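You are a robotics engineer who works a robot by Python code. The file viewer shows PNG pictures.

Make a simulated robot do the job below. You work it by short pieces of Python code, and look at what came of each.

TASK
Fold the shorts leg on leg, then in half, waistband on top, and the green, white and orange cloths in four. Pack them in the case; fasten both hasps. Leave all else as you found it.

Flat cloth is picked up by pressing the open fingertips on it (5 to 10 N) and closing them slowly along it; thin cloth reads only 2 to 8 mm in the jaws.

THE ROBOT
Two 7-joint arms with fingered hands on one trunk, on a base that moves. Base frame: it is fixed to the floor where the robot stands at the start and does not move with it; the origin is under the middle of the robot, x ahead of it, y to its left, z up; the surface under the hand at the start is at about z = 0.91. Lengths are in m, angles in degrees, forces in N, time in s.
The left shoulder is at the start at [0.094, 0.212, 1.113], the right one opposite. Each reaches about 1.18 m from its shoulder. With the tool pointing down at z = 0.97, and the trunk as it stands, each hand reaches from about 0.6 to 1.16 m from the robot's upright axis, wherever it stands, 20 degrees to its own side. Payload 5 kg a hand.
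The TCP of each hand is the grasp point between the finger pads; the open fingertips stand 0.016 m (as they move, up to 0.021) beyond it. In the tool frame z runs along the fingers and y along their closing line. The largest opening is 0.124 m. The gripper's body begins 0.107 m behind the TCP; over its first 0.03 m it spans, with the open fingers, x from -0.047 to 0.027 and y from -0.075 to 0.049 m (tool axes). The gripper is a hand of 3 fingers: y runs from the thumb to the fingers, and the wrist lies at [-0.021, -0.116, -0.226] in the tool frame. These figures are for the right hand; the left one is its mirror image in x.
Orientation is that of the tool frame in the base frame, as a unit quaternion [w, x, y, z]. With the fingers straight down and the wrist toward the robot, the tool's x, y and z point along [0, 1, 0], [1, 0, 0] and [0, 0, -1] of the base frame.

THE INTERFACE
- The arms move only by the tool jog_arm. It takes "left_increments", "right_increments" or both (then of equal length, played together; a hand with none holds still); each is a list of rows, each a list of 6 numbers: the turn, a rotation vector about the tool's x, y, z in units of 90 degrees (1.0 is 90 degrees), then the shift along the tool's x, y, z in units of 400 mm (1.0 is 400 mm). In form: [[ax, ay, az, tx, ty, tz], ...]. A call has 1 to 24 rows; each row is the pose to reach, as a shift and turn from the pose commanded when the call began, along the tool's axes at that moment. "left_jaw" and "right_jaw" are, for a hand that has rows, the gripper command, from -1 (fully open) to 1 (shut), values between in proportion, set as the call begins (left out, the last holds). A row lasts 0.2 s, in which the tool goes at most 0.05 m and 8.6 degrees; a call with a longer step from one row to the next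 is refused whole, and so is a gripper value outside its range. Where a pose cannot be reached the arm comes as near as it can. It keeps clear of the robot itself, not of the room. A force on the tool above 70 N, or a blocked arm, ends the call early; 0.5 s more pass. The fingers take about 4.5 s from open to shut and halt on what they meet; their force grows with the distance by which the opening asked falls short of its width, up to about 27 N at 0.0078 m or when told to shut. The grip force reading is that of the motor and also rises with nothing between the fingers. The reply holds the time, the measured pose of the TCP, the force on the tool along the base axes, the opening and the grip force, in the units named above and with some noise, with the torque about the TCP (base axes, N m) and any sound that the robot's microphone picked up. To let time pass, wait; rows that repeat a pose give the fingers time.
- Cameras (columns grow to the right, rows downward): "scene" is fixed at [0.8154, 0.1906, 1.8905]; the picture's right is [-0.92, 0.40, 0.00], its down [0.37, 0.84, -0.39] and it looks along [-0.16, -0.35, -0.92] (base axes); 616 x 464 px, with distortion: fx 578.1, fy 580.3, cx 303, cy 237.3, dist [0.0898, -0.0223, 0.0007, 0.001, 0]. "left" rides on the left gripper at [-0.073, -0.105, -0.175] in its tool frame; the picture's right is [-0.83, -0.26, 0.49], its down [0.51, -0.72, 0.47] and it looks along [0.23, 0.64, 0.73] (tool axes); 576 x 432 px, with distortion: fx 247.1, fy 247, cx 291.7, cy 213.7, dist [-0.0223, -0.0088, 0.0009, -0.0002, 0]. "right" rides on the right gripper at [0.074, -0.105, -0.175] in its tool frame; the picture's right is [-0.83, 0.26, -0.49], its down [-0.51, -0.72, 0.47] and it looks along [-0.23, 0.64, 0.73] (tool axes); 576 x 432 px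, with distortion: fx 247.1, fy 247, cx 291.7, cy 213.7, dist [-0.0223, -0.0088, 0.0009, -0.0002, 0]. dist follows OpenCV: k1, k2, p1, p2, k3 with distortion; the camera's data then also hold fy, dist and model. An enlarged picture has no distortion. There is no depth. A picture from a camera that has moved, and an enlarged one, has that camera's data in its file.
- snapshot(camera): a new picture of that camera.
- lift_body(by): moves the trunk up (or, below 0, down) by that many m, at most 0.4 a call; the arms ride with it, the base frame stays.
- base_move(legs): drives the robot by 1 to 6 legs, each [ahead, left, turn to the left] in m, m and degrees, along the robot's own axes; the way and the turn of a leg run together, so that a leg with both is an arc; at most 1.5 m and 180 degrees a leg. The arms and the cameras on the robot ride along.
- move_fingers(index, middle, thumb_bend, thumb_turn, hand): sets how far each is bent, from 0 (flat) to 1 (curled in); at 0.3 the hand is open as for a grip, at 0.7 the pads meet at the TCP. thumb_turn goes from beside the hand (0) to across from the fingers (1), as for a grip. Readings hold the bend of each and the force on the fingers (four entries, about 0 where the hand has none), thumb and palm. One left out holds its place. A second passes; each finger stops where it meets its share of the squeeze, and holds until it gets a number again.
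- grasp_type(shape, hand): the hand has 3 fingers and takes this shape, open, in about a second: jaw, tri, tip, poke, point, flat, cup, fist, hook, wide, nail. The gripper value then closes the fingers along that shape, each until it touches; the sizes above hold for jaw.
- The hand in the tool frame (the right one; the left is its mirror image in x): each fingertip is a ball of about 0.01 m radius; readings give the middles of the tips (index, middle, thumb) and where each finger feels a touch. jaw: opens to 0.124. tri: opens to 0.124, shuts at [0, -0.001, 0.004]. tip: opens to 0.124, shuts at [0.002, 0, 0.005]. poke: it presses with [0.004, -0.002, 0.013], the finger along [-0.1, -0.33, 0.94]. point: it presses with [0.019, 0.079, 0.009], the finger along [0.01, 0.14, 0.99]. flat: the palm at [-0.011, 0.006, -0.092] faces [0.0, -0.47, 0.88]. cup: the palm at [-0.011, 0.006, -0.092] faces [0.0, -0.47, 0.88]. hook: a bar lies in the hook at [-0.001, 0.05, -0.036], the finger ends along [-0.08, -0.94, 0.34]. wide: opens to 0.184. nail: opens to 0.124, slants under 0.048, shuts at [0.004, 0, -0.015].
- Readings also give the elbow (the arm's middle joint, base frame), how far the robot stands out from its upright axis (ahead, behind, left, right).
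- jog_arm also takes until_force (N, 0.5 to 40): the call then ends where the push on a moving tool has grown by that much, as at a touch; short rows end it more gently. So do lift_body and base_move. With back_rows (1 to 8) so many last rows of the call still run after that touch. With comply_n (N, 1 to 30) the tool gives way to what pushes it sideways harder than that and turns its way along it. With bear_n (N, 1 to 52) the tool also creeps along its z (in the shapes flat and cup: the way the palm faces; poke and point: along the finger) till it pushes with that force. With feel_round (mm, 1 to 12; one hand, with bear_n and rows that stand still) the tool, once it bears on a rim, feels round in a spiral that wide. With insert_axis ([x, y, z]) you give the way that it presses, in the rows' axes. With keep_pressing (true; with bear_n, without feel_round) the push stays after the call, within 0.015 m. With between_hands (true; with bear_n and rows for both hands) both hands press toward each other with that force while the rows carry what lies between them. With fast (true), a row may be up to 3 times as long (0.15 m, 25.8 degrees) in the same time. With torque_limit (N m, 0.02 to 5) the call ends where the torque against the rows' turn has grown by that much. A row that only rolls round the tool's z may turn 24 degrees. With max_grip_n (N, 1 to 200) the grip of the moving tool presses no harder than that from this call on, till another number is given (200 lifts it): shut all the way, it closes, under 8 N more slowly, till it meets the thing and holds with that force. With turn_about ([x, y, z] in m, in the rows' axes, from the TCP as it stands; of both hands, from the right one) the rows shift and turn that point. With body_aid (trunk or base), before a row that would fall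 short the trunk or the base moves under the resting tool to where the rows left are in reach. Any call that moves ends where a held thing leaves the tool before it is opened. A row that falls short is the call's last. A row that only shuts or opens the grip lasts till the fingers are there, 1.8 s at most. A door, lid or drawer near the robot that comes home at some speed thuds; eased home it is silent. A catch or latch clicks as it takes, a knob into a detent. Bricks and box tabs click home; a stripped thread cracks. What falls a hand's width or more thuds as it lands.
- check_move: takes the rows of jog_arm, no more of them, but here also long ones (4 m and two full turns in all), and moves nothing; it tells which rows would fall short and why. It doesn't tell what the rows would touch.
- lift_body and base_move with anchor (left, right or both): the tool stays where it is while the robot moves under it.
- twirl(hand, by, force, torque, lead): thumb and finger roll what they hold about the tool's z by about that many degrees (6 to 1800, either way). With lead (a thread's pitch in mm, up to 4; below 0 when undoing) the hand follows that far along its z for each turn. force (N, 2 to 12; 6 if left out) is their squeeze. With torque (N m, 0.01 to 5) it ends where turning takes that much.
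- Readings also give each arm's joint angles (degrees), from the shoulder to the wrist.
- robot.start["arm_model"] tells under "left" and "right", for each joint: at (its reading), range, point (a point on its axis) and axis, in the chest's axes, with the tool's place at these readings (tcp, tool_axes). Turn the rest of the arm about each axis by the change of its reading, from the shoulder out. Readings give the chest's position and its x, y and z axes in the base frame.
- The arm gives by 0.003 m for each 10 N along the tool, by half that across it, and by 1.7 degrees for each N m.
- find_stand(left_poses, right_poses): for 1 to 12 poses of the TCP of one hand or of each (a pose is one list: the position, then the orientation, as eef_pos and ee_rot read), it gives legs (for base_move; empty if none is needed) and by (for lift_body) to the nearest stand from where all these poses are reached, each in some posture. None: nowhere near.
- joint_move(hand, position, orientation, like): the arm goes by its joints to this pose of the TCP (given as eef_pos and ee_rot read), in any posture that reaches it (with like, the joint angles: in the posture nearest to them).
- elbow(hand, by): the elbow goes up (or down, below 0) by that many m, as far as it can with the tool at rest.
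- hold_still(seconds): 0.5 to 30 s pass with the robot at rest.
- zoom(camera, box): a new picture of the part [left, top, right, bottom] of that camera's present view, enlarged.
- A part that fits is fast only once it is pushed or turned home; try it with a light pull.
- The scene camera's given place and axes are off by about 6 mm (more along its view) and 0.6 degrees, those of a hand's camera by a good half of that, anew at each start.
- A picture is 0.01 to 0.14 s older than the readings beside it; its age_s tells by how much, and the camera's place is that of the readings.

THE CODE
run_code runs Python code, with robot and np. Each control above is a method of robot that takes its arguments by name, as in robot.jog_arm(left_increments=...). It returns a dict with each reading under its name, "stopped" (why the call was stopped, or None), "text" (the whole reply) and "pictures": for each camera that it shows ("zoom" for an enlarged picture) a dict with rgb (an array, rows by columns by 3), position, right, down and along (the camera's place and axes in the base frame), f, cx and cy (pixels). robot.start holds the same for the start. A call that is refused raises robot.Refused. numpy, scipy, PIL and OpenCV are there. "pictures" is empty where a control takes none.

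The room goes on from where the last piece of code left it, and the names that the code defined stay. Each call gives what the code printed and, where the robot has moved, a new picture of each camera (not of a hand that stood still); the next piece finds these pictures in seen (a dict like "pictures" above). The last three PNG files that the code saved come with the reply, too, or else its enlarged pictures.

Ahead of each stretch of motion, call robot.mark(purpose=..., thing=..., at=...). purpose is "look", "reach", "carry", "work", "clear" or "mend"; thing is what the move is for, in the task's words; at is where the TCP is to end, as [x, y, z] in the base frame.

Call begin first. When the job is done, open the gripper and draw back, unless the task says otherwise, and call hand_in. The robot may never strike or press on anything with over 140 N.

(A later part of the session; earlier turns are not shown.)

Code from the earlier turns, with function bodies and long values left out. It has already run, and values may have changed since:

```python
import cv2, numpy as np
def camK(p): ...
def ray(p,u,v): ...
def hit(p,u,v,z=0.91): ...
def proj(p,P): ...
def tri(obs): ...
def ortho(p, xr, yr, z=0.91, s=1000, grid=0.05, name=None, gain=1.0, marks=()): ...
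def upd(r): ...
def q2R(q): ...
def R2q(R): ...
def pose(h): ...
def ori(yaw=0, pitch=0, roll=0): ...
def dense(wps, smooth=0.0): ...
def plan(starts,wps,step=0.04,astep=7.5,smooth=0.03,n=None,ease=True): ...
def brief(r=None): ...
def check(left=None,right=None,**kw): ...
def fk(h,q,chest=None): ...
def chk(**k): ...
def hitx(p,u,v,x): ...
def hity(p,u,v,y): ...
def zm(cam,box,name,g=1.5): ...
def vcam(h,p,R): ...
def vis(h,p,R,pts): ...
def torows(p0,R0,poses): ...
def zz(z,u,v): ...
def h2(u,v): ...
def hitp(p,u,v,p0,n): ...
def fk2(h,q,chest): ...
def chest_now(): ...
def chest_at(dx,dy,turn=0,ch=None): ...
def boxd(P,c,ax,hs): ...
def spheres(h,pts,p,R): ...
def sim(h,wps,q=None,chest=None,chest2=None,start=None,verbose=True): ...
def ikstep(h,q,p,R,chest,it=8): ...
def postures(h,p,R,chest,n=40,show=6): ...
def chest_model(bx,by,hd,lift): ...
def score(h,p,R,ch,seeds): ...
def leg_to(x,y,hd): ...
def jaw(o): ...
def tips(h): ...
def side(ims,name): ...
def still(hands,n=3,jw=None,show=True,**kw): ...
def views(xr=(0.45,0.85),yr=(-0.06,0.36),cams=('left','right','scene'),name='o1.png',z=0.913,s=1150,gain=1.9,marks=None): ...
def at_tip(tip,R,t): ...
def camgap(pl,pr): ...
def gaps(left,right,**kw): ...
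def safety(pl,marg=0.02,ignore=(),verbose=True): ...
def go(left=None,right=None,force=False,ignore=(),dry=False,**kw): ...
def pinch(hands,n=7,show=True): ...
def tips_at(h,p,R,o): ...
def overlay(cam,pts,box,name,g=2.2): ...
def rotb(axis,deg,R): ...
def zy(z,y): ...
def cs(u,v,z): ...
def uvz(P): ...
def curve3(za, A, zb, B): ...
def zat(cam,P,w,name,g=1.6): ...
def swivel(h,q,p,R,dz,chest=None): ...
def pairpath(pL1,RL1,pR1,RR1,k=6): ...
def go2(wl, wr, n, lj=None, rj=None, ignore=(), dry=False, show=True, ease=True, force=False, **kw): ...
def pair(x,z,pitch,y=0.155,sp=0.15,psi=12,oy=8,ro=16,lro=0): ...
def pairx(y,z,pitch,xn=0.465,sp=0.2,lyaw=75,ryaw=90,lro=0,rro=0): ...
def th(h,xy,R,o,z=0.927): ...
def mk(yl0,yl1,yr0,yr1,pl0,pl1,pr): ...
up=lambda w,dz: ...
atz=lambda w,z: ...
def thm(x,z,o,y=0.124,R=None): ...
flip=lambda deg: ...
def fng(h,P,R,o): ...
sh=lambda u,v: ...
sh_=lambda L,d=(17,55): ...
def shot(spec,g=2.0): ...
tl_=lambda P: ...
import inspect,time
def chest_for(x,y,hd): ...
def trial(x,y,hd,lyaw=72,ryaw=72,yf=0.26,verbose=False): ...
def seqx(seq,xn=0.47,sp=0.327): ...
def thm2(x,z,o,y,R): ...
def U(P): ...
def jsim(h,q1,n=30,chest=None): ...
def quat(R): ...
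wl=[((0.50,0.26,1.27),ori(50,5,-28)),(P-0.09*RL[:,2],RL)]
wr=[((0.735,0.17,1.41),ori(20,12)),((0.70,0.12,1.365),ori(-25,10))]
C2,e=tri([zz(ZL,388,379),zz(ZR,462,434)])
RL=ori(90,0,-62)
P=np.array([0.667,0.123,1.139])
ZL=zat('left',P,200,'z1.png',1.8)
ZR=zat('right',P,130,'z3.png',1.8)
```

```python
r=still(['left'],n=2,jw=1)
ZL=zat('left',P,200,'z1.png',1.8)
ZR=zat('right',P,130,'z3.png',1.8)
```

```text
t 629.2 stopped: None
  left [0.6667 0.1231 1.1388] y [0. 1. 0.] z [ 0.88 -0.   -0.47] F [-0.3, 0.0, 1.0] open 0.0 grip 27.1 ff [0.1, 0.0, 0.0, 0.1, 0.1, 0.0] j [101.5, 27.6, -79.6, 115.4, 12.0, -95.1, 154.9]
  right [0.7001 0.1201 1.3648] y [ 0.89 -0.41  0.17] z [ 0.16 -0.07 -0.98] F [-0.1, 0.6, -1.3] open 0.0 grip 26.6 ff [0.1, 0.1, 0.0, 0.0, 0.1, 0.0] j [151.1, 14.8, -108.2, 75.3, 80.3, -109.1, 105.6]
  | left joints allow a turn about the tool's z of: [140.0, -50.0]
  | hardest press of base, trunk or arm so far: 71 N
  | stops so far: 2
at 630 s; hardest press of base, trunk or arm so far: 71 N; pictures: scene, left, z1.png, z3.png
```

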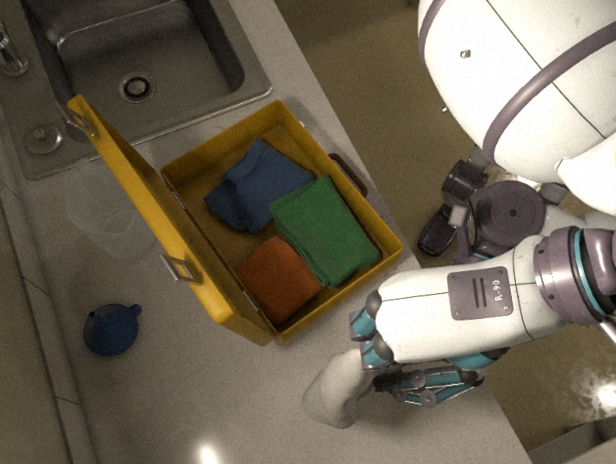

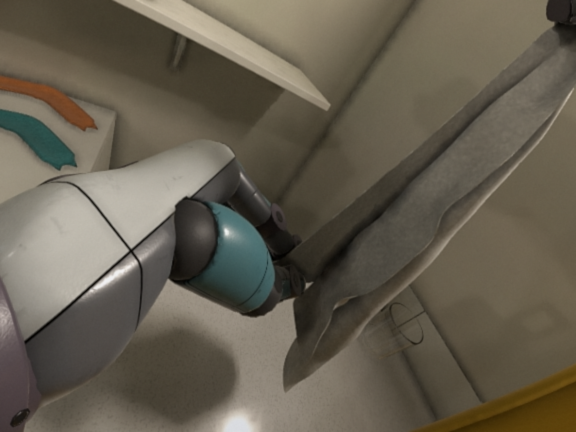

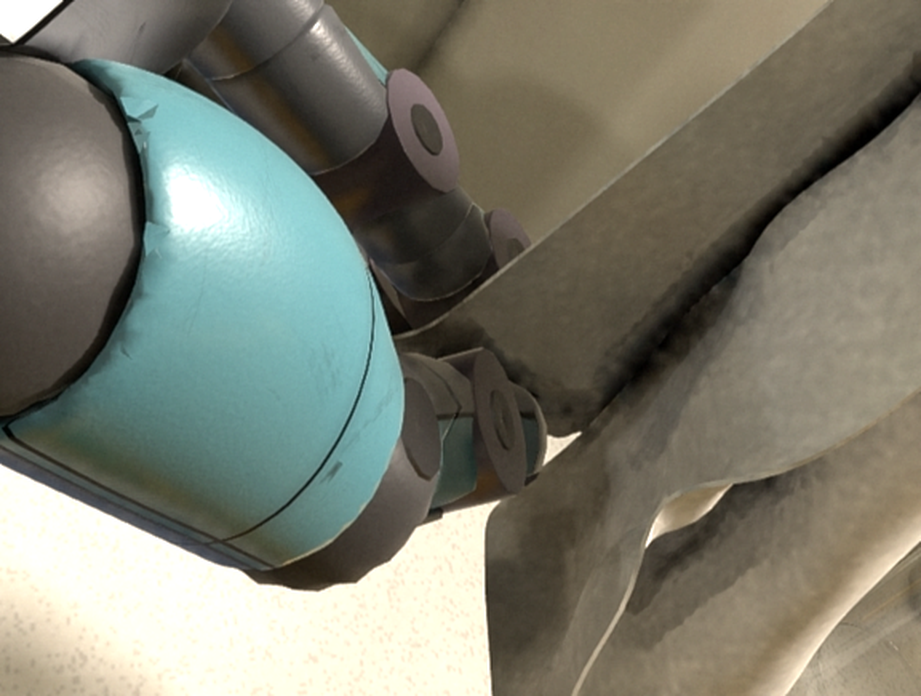

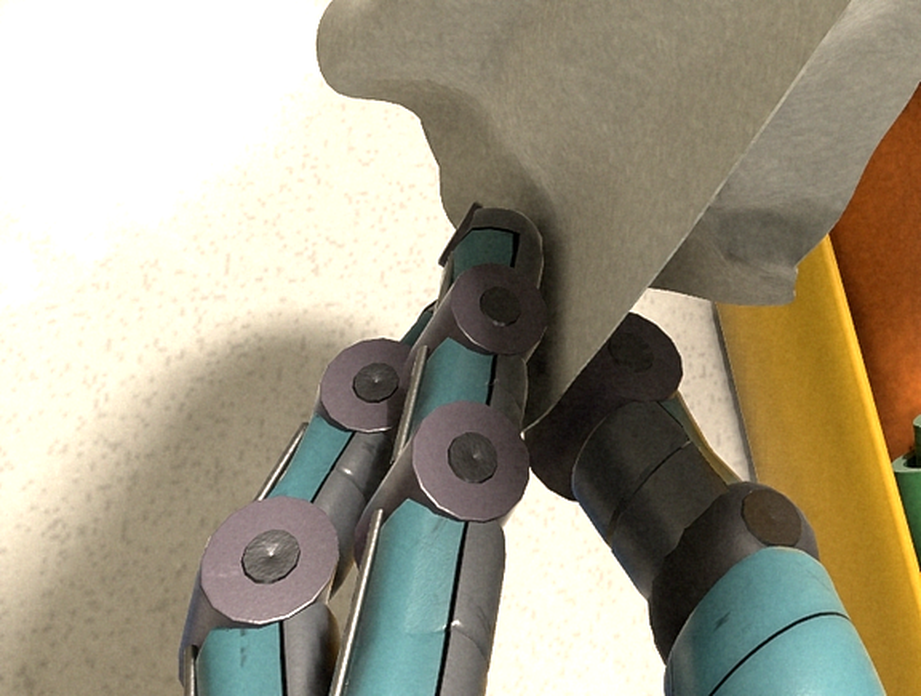

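```python
(a,Ra),(b,Rb)=pairx(0.31,1.25,15,0.465,0.222,82,76,10,0)
wl,wr=pairpath(a,Ra,b,Rb)
print(go2(wl,wr,20,dry=True))
print([round(camgap(x,y),3) for x,y in zip(wl,wr)])
_=sim('left',wl)
```

```text
sim left q [ 150.   34. -113.  106.   71. -109.  105.] elbow [0.06 0.33 1.49] err 0.000 
 sim right q [126.  22. -85.  73.  86. -50.  13.] elbow [ 0.6  -0.29  1.35] err 0.000 
 hands too close -0.007
 spacing 0.222..0.228 rows needed 14.4
False
[0.147, 0.134, 0.094, 0.057, 0.029, -0.007]
    left [0.633 0.154 1.157] q [ 105.   30.  -76.  117.   23. -101.  144.] elbow [0.14 0.34 1.19] err 0.000
    left [0.599 0.185 1.176] q [ 110.   33.  -76.  116.   33. -106.  135.] elbow [0.13 0.36 1.23] err 0.000
    left [0.566 0.217 1.194] q [ 119.   35.  -81.  114.   44. -109.  128.] elbow [0.11 0.36 1.29] err 0.000
    left [0.532 0.248 1.213] q [ 130.   36.  -90.  112.   55. -110.  121.] elbow [0.09 0.36 1.36] err 0.000
    left [0.499 0.279 1.231] q [ 140.   36. -101.  109.   64. -110.  114.] elbow [0.08 0.35 1.43] err 0.000
    left [0.465 0.31  1.25 ] q [ 149.   35. -112.  106.   70. -110.  105.] elbow [0.06 0.33 1.48] err 0.000
   clear {'shelf': (0.084, 'elbow')}
at 630 s; hardest press of base, trunk or arm so far: 71 N; pictures: none, as the robot has not moved
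```

```python
for ly,ry,lro,rro in [(78,80,0,0),(75,82,-5,0),(75,82,-5,5),(70,85,0,5),(75,76,-8,0)]:
    print((ly,ry,lro,rro),[round(camgap(*pairx(0.2,1.1,p,0.465,0.222,ly,ry,lro,rro)),3) for p in (22,10,-12)])
(a,Ra),(b,Rb)=pairx(0.31,1.25,15,0.465,0.222,76,82,-5,0)
wl,wr=pairpath(a,Ra,b,Rb)
print(go2(wl,wr,20,dry=True))
```

```text
(78, 80, 0, 0) [0.029, 0.028, 0.026]
(75, 82, -5, 0) [0.058, 0.054, 0.045]
(75, 82, -5, 5) [0.072, 0.069, 0.06]
(70, 85, 0, 5) [0.081, 0.074, 0.058]
(75, 76, -8, 0) [0.055, 0.054, 0.051]
 sim left q [ 134.   46.  -90.  116.   55. -107.  102.] elbow [0.01 0.39 1.38] err 0.000 
 sim right q [124.  22. -82.  70.  92. -51.   2.] elbow [ 0.6  -0.28  1.34] err 0.000 
 spacing 0.222..0.228 rows needed 15.2
True
at 630 s; hardest press of base, trunk or arm so far: 71 N; pictures: none, as the robot has not moved
```

```python
robot.mark(purpose='work',thing='white cloth',at=[0.465,0.31,1.25])
r=go2(wl,wr,22)
time.sleep(1.5)
Z1,Z2=shot([('left',[200,60,576,400]),('right',[0,130,400,430])],1.8)
```

```text
sim left q [ 134.   46.  -91.  116.   55. -107.  102.] elbow [0.01 0.39 1.38] err 0.000 
 sim right q [124.  22. -82.  70.  92. -51.   2.] elbow [ 0.6  -0.28  1.33] err 0.000 
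 spacing 0.221..0.228 rows needed 15.2
t 634.7 stopped: None
  left [0.4664 0.3103 1.2484] y [0.23 0.94 0.26] z [ 0.14  0.23 -0.96] F [3.8, 0.4, -0.5] open 0.0 grip 26.8 ff [0.0, 0.0, 0.0, 0.0, 0.0, 0.0] j [133.8, 46.0, -90.7, 115.3, 55.2, -107.3, 102.0]
  right [0.6873 0.3101 1.251 ] y [0.14 0.96 0.26] z [ 0.04  0.26 -0.97] F [-4.5, 0.4, 0.0] open 0.0 grip 26.7 ff [0.1, 0.0, 0.1, 0.0, 0.1, 0.0] j [127.3, 22.0, -88.6, 70.4, 97.0, -47.3, 2.4]
  | left joints allow a turn about the tool's z of: [260.0, -90.0]
  | right joints allow a turn about the tool's z of: [90.0, -60.0]
  | hardest press of base, trunk or arm so far: 71 N
  | stops so far: 2
at 637 s; hardest press of base, trunk or arm so far: 71 N; pictures: scene, right, left, z1.png, z2.png
```

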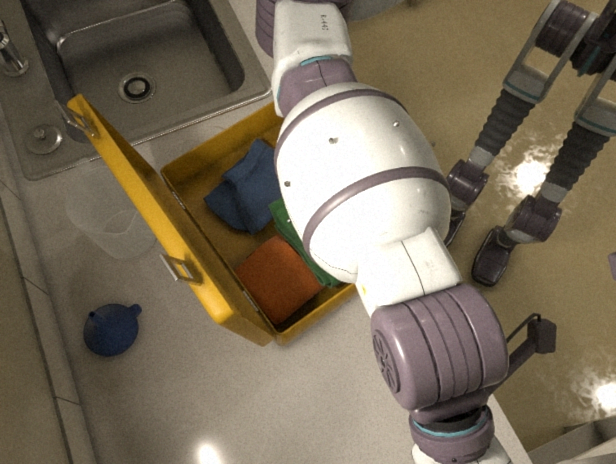

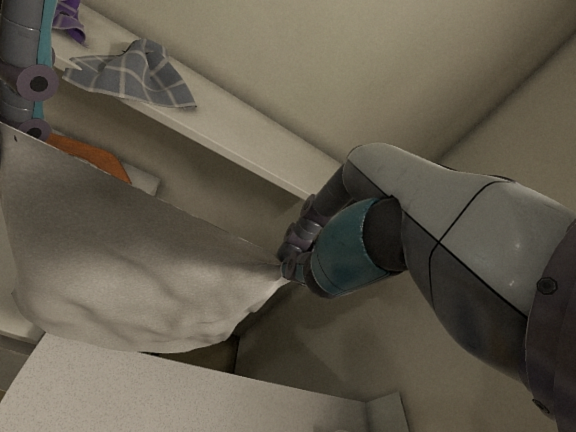

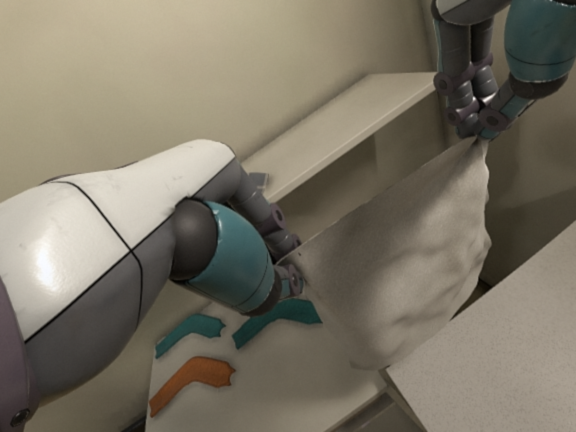

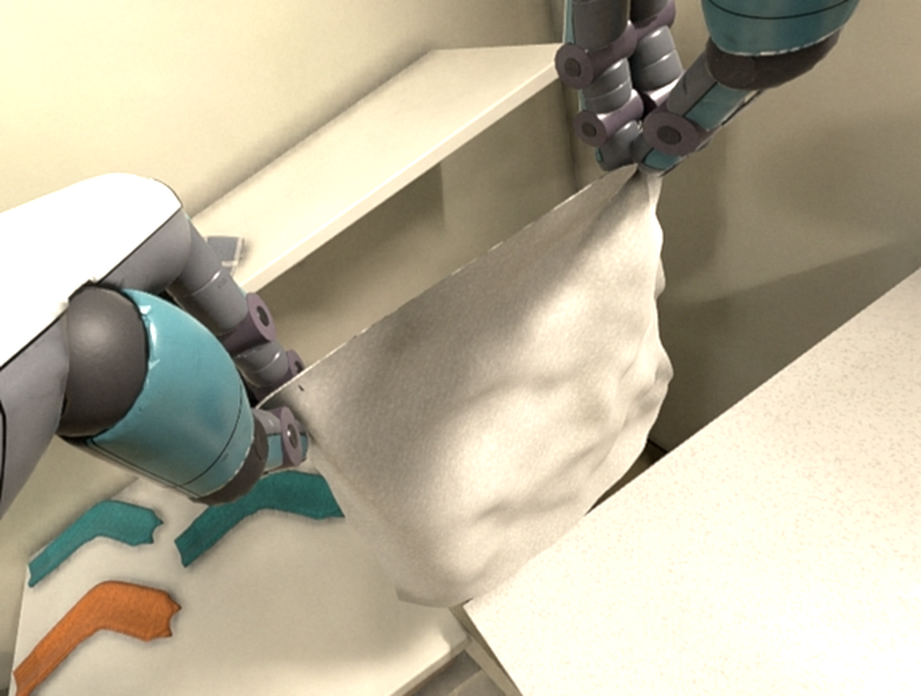

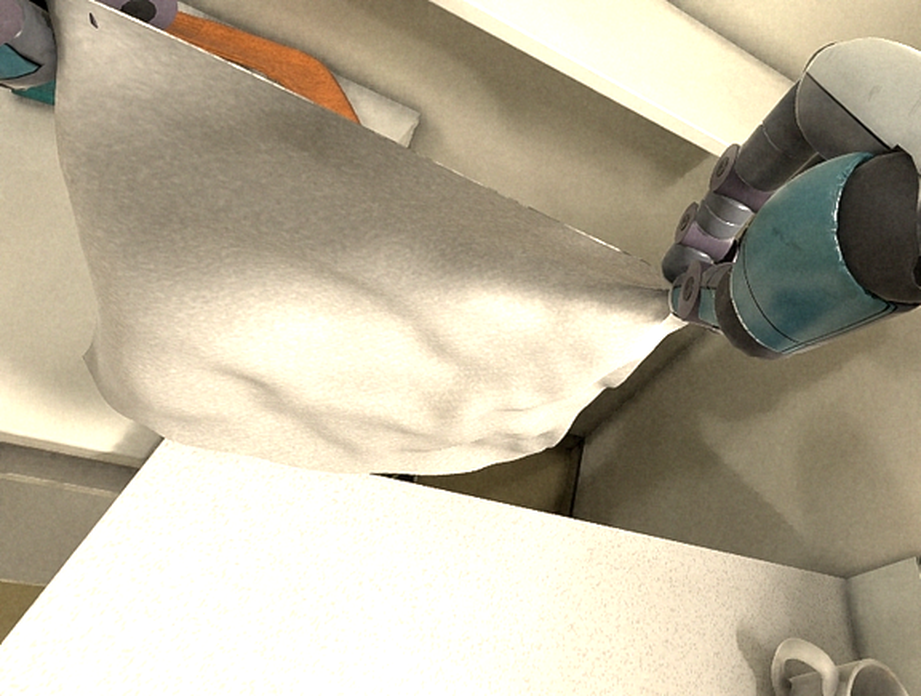

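```python
print('near corner',tri([zz(Z1,398,597),zz(Z2,84,357)]))
print('far side',tri([zz(Z1,672,375),zz(Z2,565,435)]))
_=curve3(Z2,[(62,150),(80,240),(100,320)],Z1,[(305,465),(350,530),(375,555),(398,590)])
for u,v in [(165,440),(280,465),(400,475),(550,447),(620,380)]:print((u,v),hity(*zz(Z2,u,v),0.31).round(3))
```

```text
near corner (array([0.4309, 0.3442, 0.9541]), [0.0005049404419421274, 0.0005049404419421602])
far side (array([0.7226, 0.3392, 1.0073]), [0.00890035614167972, 0.00890035614167965])
(62, 150) [0.449 0.334 1.161] 0.0 [316. 481.]
(80, 240) [0.442 0.343 1.086] 0.0 [349. 528.]
(100, 320) [0.438 0.35  0.996] 0.0 [384. 569.]
(165, 440) [0.495 0.31  0.956]
(280, 465) [0.557 0.31  0.953]
(400, 475) [0.626 0.31  0.978]
(550, 447) [0.693 0.31  1.073]
(620, 380) [0.693 0.31  1.166]
at 637 s; hardest press of base, trunk or arm so far: 71 N; pictures: none, as the robot has not moved
```

```python
def seqw(seq,xn=0.468,sp=0.21):
    wl=[];wr=[]
    for yl,zl,yr,zr,p in seq:
        wl.append((np.array([xn,yl,zl]),ori(78,p,-5)));wr.append((np.array([xn+sp,yr,zr]),ori(80,p,3)))
    return wl,wr
sa=[(0.345,1.245,0.345,1.22,17),(0.37,1.215,0.37,1.185,20),(0.37,1.165,0.37,1.133,22)]
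r=go2(*seqw(sa),10)
time.sleep(1.0)
Z1,Z2=shot([('left',[200,60,576,400]),('right',[0,130,400,430])],1.8)
```

```text
sim left q [ 130.   49. -100.  116.   42. -101.  106.] elbow [-0.    0.4   1.35] err 0.000 
 sim right q [116.  19. -87.  69.  87. -34.   6.] elbow [ 0.6  -0.26  1.27] err 0.000 
 spacing 0.212..0.219 rows needed 4.6
t 639.0 stopped: None
  left [0.4673 0.3696 1.1646] y [0.19 0.91 0.37] z [ 0.16  0.34 -0.93] F [1.1, 0.2, -0.8] open 0.0 grip 27.5 ff [0.0, 0.1, 0.0, 0.0, 0.1, 0.1] j [128.1, 49.1, -97.5, 116.1, 41.0, -102.5, 105.1]
  right [0.6778 0.3687 1.1312] y [0.16 0.91 0.37] z [ 0.01  0.38 -0.93] F [-2.1, 0.5, -1.0] open 0.0 grip 27.2 ff [0.0, 0.0, 0.0, 0.1, 0.0, 0.0] j [118.0, 19.0, -90.8, 69.3, 90.3, -32.3, 6.0]
  | left joints allow a turn about the tool's z of: [270.0, -70.0]
  | right joints allow a turn about the tool's z of: [0.0, -60.0]
  | hardest press of base, trunk or arm so far: 71 N
  | stops so far: 2
at 640 s; hardest press of base, trunk or arm so far: 71 N; pictures: scene, right, left, z1.png, z2.png
```

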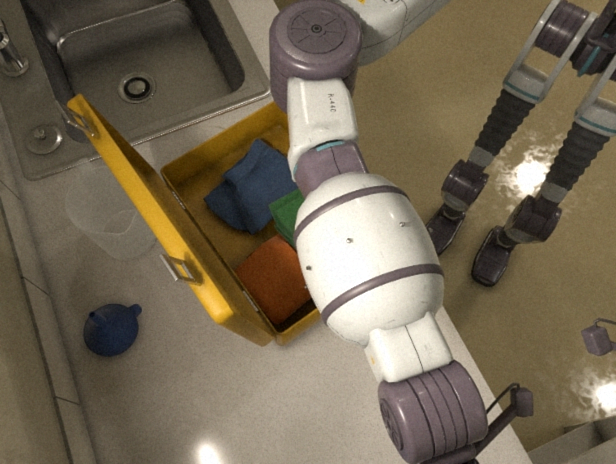

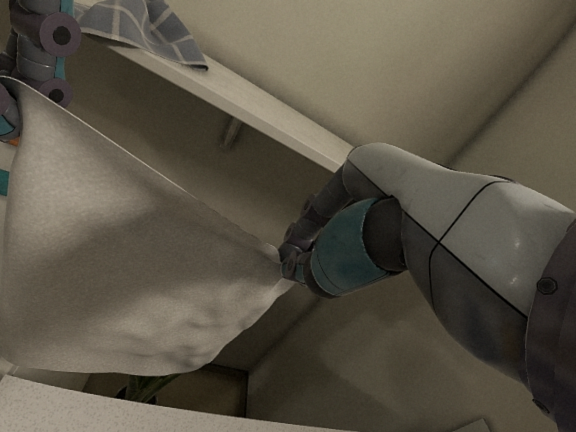

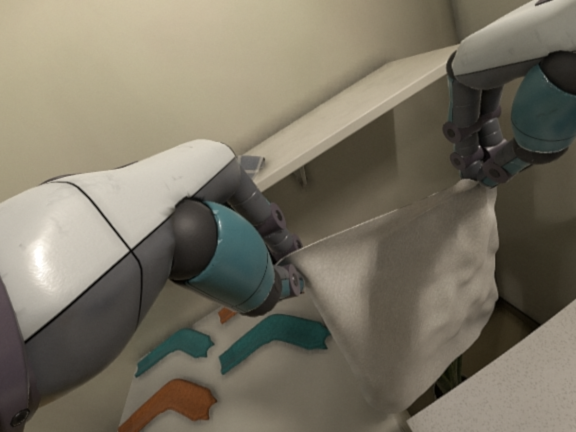

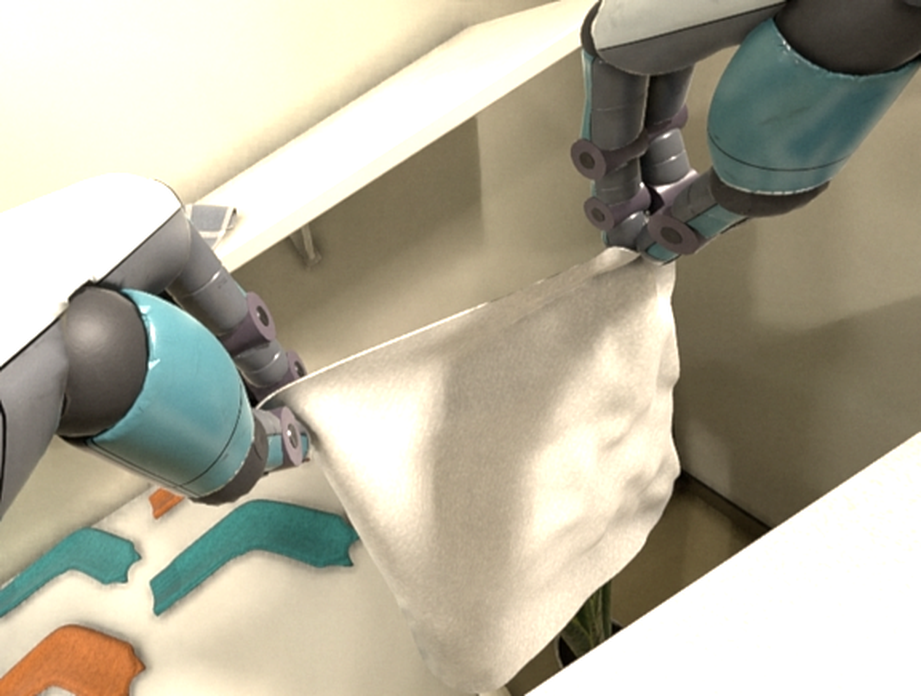

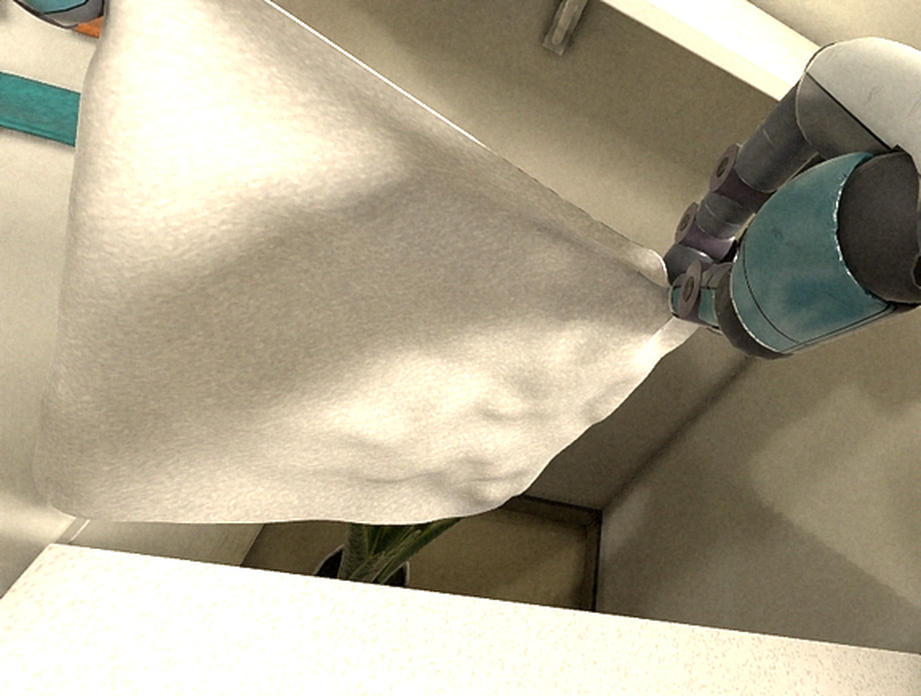

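```python
sb=[(0.31,1.15,0.31,1.118,22),(0.24,1.125,0.24,1.09,20),(0.175,1.095,0.178,1.06,15),(0.125,1.065,0.13,1.03,10)]
r=go2(*seqw(sb,0.468,0.207),16)
Pn=views((0.38,0.85),(0.0,0.40))
Z1=zat('right',(0.68,0.27,0.915),200,'z1.png',1.6)
Z2=zat('scene',(0.55,0.2,0.93),260,'z2.png',1.3)
```

```text
sim left q [ 133.   28. -109.  125.   63. -105.  139.] elbow [0.15 0.33 1.39] err 0.000 
 sim right q [113.  44. -92.  97.  84. -40.  10.] elbow [ 0.62 -0.47  1.25] err 0.000 
 spacing 0.209..0.213 rows needed 7.7
t 643.4 stopped: None
  left [0.4666 0.1257 1.0653] y [0.21 0.96 0.18] z [ 0.13  0.16 -0.98] F [1.2, 0.4, -0.7] open 0.0 grip 27.3 ff [0.0, 0.0, 0.0, 0.0, 0.0, 0.0] j [136.0, 27.5, -111.5, 125.4, 64.1, -103.3, 140.1]
  right [0.6758 0.1302 1.0308] y [0.17 0.97 0.18] z [-0.01  0.19 -0.98] F [-1.9, 0.7, 0.0] open 0.0 grip 27.3 ff [0.0, 0.0, 0.0, 0.1, 0.0, 0.0] j [117.6, 43.7, -97.1, 97.3, 85.3, -37.3, 11.4]
  | left joints allow a turn about the tool's z of: [110.0, -40.0]
  | right joints allow a turn about the tool's z of: [160.0, -170.0]
  | hardest press of base, trunk or arm so far: 71 N
  | stops so far: 2
at 644 s; hardest press of base, trunk or arm so far: 71 N; pictures: scene, right, left, o1.png, z1.png, z2.png
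```

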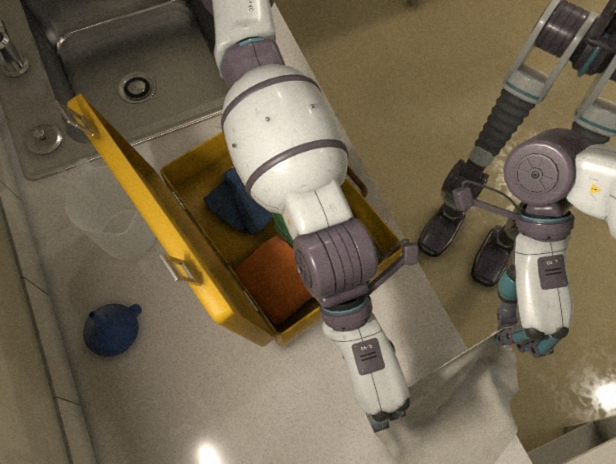

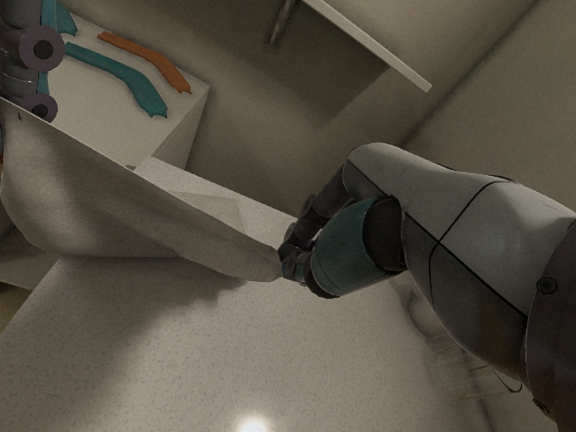

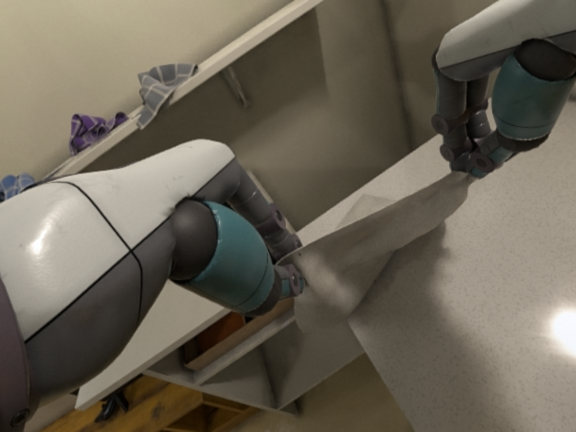

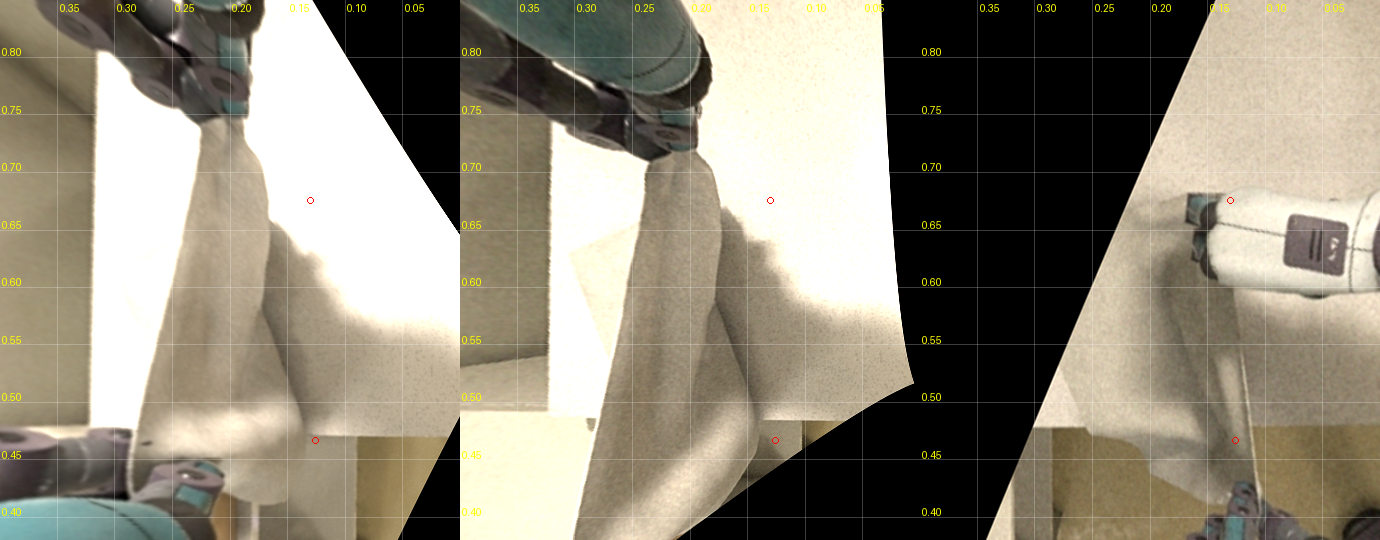

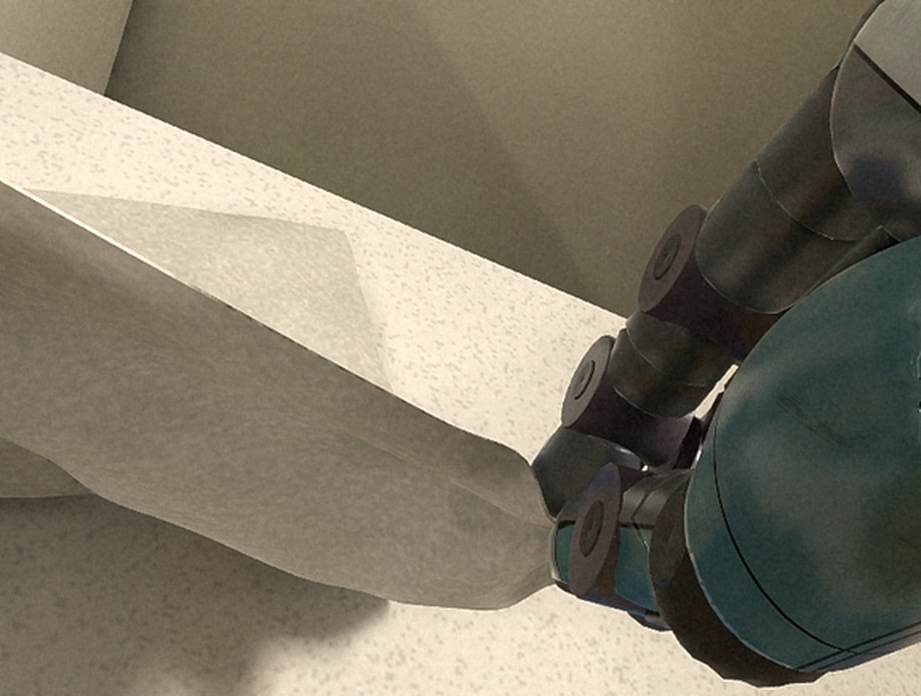

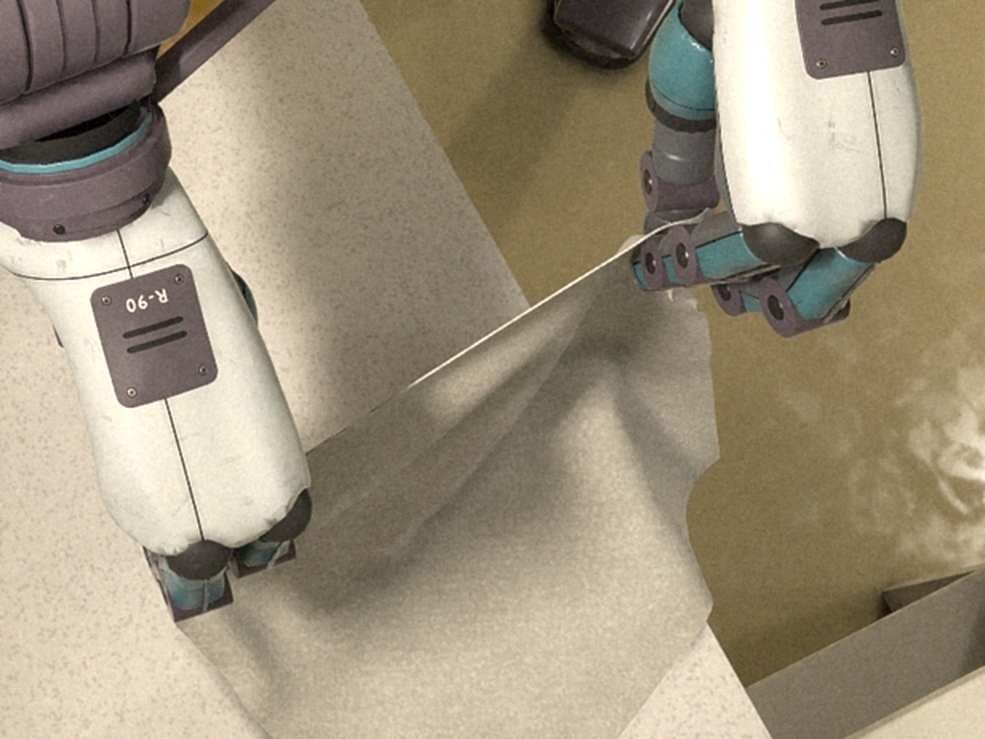

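```python
sa=[(0.16,1.14,0.16,1.14,12),(0.25,1.235,0.25,1.257,17),(0.37,1.235,0.37,1.258,20),(0.37,1.17,0.37,1.193,22)]
robot.mark(purpose='mend',thing='white cloth',at=[0.46,0.37,1.17])
r=go2(*seqw(sa,0.460,0.208),18)
time.sleep(1.5)
Z1,Z2=shot([('left',[200,60,576,431]),('right',[0,130,400,431])],1.7)
```

```text
sim left q [ 141.   48. -113.  117.   47.  -96.  111.] elbow [-0.01  0.38  1.4 ] err 0.000 
 sim right q [119.  19. -84.  70.  87. -39.   8.] elbow [ 0.6  -0.26  1.3 ] err 0.000 
 spacing 0.208..0.211 rows needed 12.2
t 647.9 stopped: None
  left [0.4608 0.3694 1.1694] y [0.2  0.91 0.37] z [ 0.16  0.34 -0.93] F [-0.6, 0.1, 0.0] open 0.0 grip 26.7 ff [0.0, 0.0, 0.0, 0.1, 0.0, 0.1] j [146.9, 45.6, -119.7, 116.7, 50.6, -92.8, 113.9]
  right [0.6675 0.3707 1.1924] y [0.16 0.92 0.37] z [ 0.01  0.37 -0.93] F [-0.5, 0.2, -0.7] open 0.0 grip 27.3 ff [0.1, 0.0, 0.0, 0.1, 0.1, 0.1] j [122.1, 18.4, -89.7, 69.2, 92.5, -36.0, 6.8]
  | left joints allow a turn about the tool's z of: [270.0, -70.0]
  | right joints allow a turn about the tool's z of: [140.0, -60.0]
  | hardest press of base, trunk or arm so far: 71 N
  | stops so far: 2
at 650 s; hardest press of base, trunk or arm so far: 71 N; pictures: scene, right, left, z1.png, z2.png
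```

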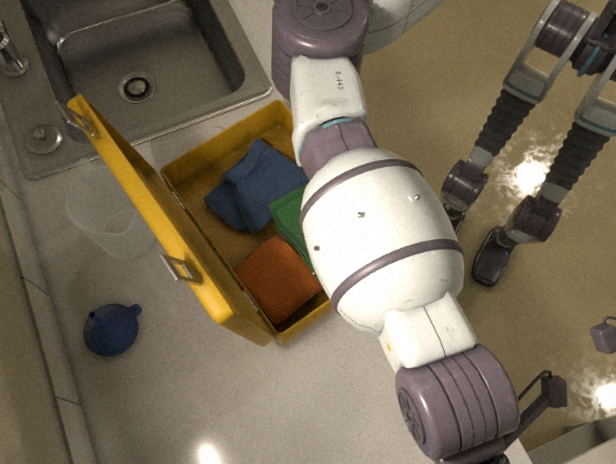

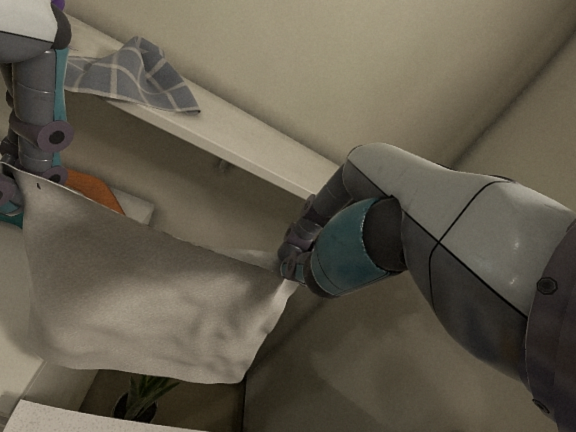

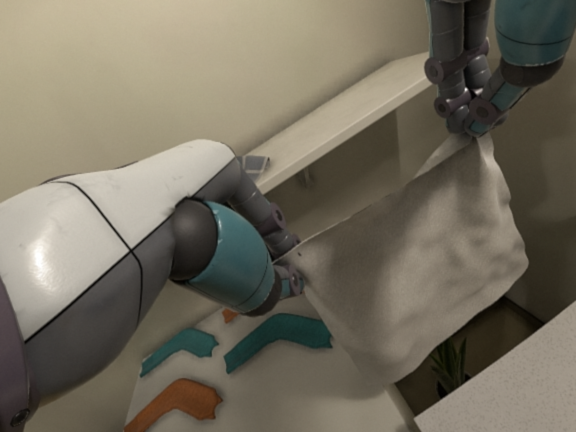

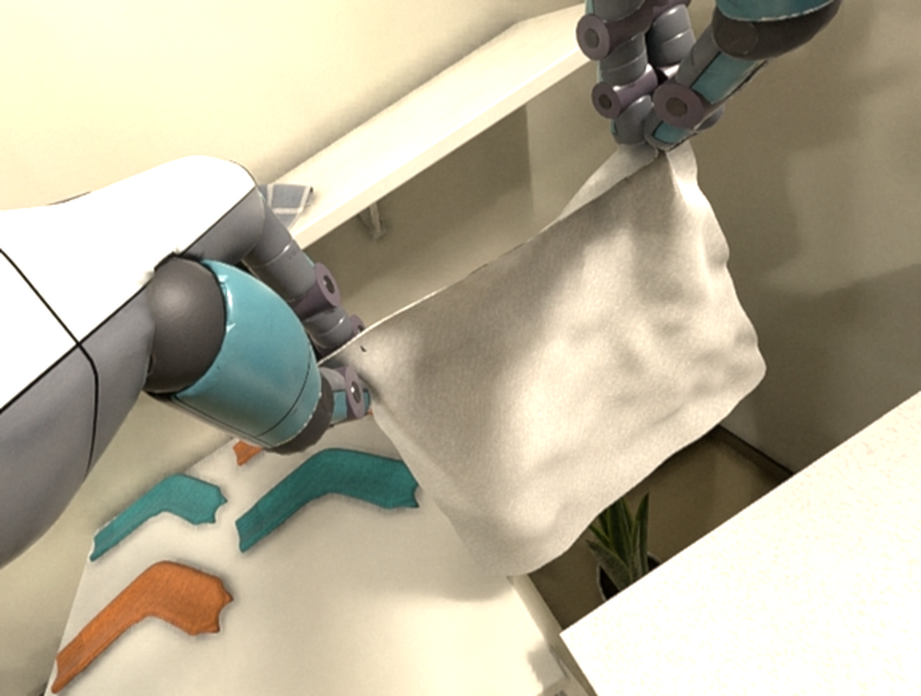

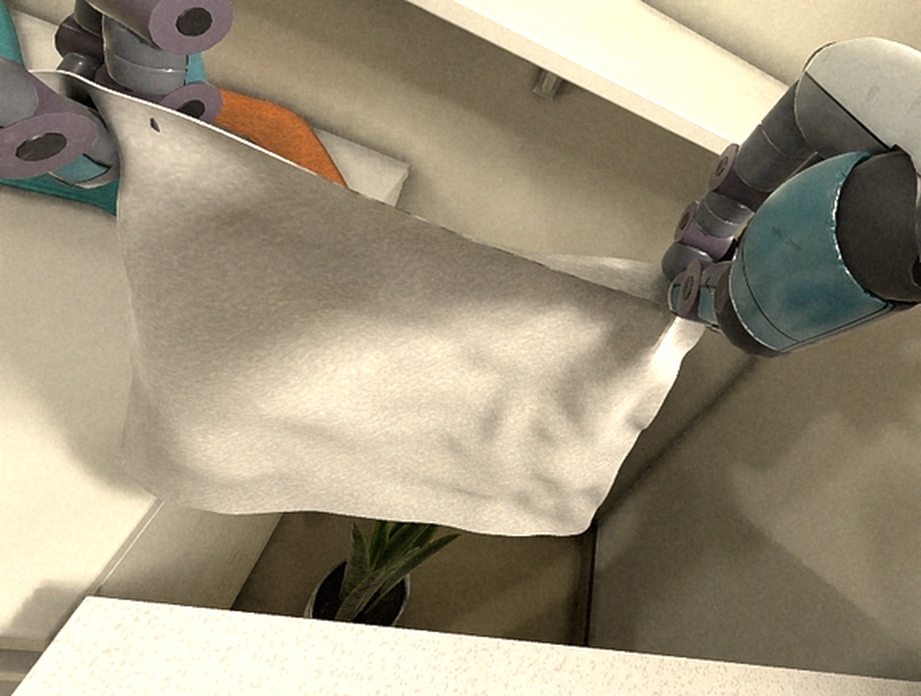

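```python
print('far',tri([zz(Z1,765,372),zz(Z2,587,532)]))
print('near',tri([zz(Z1,485,570),zz(Z2,122,468)]))
_=curve3(Z1,[(540,566),(590,522),(650,472),(710,430)],Z2,[(122,468),(180,503),(240,514),(350,513),(450,528),(540,536),(587,532)])
_=curve3(Z2,[(640,430),(680,360),(610,480)],Z1,[(695,160),(700,190),(730,260),(740,310),(765,372)])
```

```text
far (array([0.7444, 0.3936, 0.8992]), [0.004836421107088856, 0.004836421107088874])
near (array([0.4424, 0.4104, 0.8493]), [0.0010154185355231277, 0.0010154185355230616])
(540, 566) [0.49  0.469 0.653] 0.0 [238. 514.]
(590, 522) [0.601 0.547 0.494] 0.0 [366. 515.]
(650, 472) [0.677 0.475 0.678] 0.0001 [448. 528.]
(710, 430) [1.015 0.71  0.156] 0.0 [575. 533.]
(640, 430) [0.695 0.372 1.084] 0.0001 [723. 243.]
(680, 360) [0.689 0.377 1.139] 0.0 [697. 172.]
(610, 480) [0.705 0.374 1.026] 0.0 [738. 299.]
at 650 s; hardest press of base, trunk or arm so far: 71 N; pictures: none, as the robot has not moved
```

```python
sb=[(0.31,1.155,0.31,1.172,22),(0.24,1.135,0.24,1.148,20),(0.17,1.105,0.17,1.115,15),(0.115,1.075,0.115,1.085,10)]
robot.mark(purpose='work',thing='white cloth',at=[0.46,0.115,1.075])
r=go2(*seqw(sb,0.462,0.211),16)
Pn=views((0.38,0.85),(0.0,0.40),gain=1.5)
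Z1=zat('right',(0.62,0.25,0.915),300,'z1.png',1.6)
Z2=zat('scene',(0.55,0.2,0.93),260,'z2.png',1.3)
```

```text
sim left q [ 137.   27. -111.  126.   66. -104.  141.] elbow [0.15 0.32 1.42] err 0.000 
 sim right q [117.  46. -90.  99.  87. -44.  10.] elbow [ 0.62 -0.48  1.27] err 0.000 
 spacing 0.209..0.212 rows needed 8.0
t 653.5 stopped: None
  left [0.4623 0.1166 1.0738] y [0.21 0.96 0.18] z [ 0.12  0.16 -0.98] F [-0.1, 0.2, -0.3] open 0.0 grip 27.2 ff [0.1, 0.1, 0.1, 0.0, 0.0, 0.0] j [139.3, 25.8, -113.4, 126.1, 67.1, -101.8, 141.9]
  right [0.6734 0.1159 1.0847] y [0.17 0.97 0.17] z [-0.03  0.18 -0.98] F [-0.2, 0.5, -0.6] open 0.0 grip 26.7 ff [0.0, 0.0, 0.0, 0.0, 0.0, 0.0] j [121.4, 45.5, -96.0, 98.7, 90.3, -40.9, 9.7]
  | left joints allow a turn about the tool's z of: [110.0, -30.0]
  | right joints allow a turn about the tool's z of: [160.0, -170.0]
  | hardest press of base, trunk or arm so far: 71 N
  | stops so far: 2
at 654 s; hardest press of base, trunk or arm so far: 71 N; pictures: scene, right, left, o1.png, z1.png, z2.png
```

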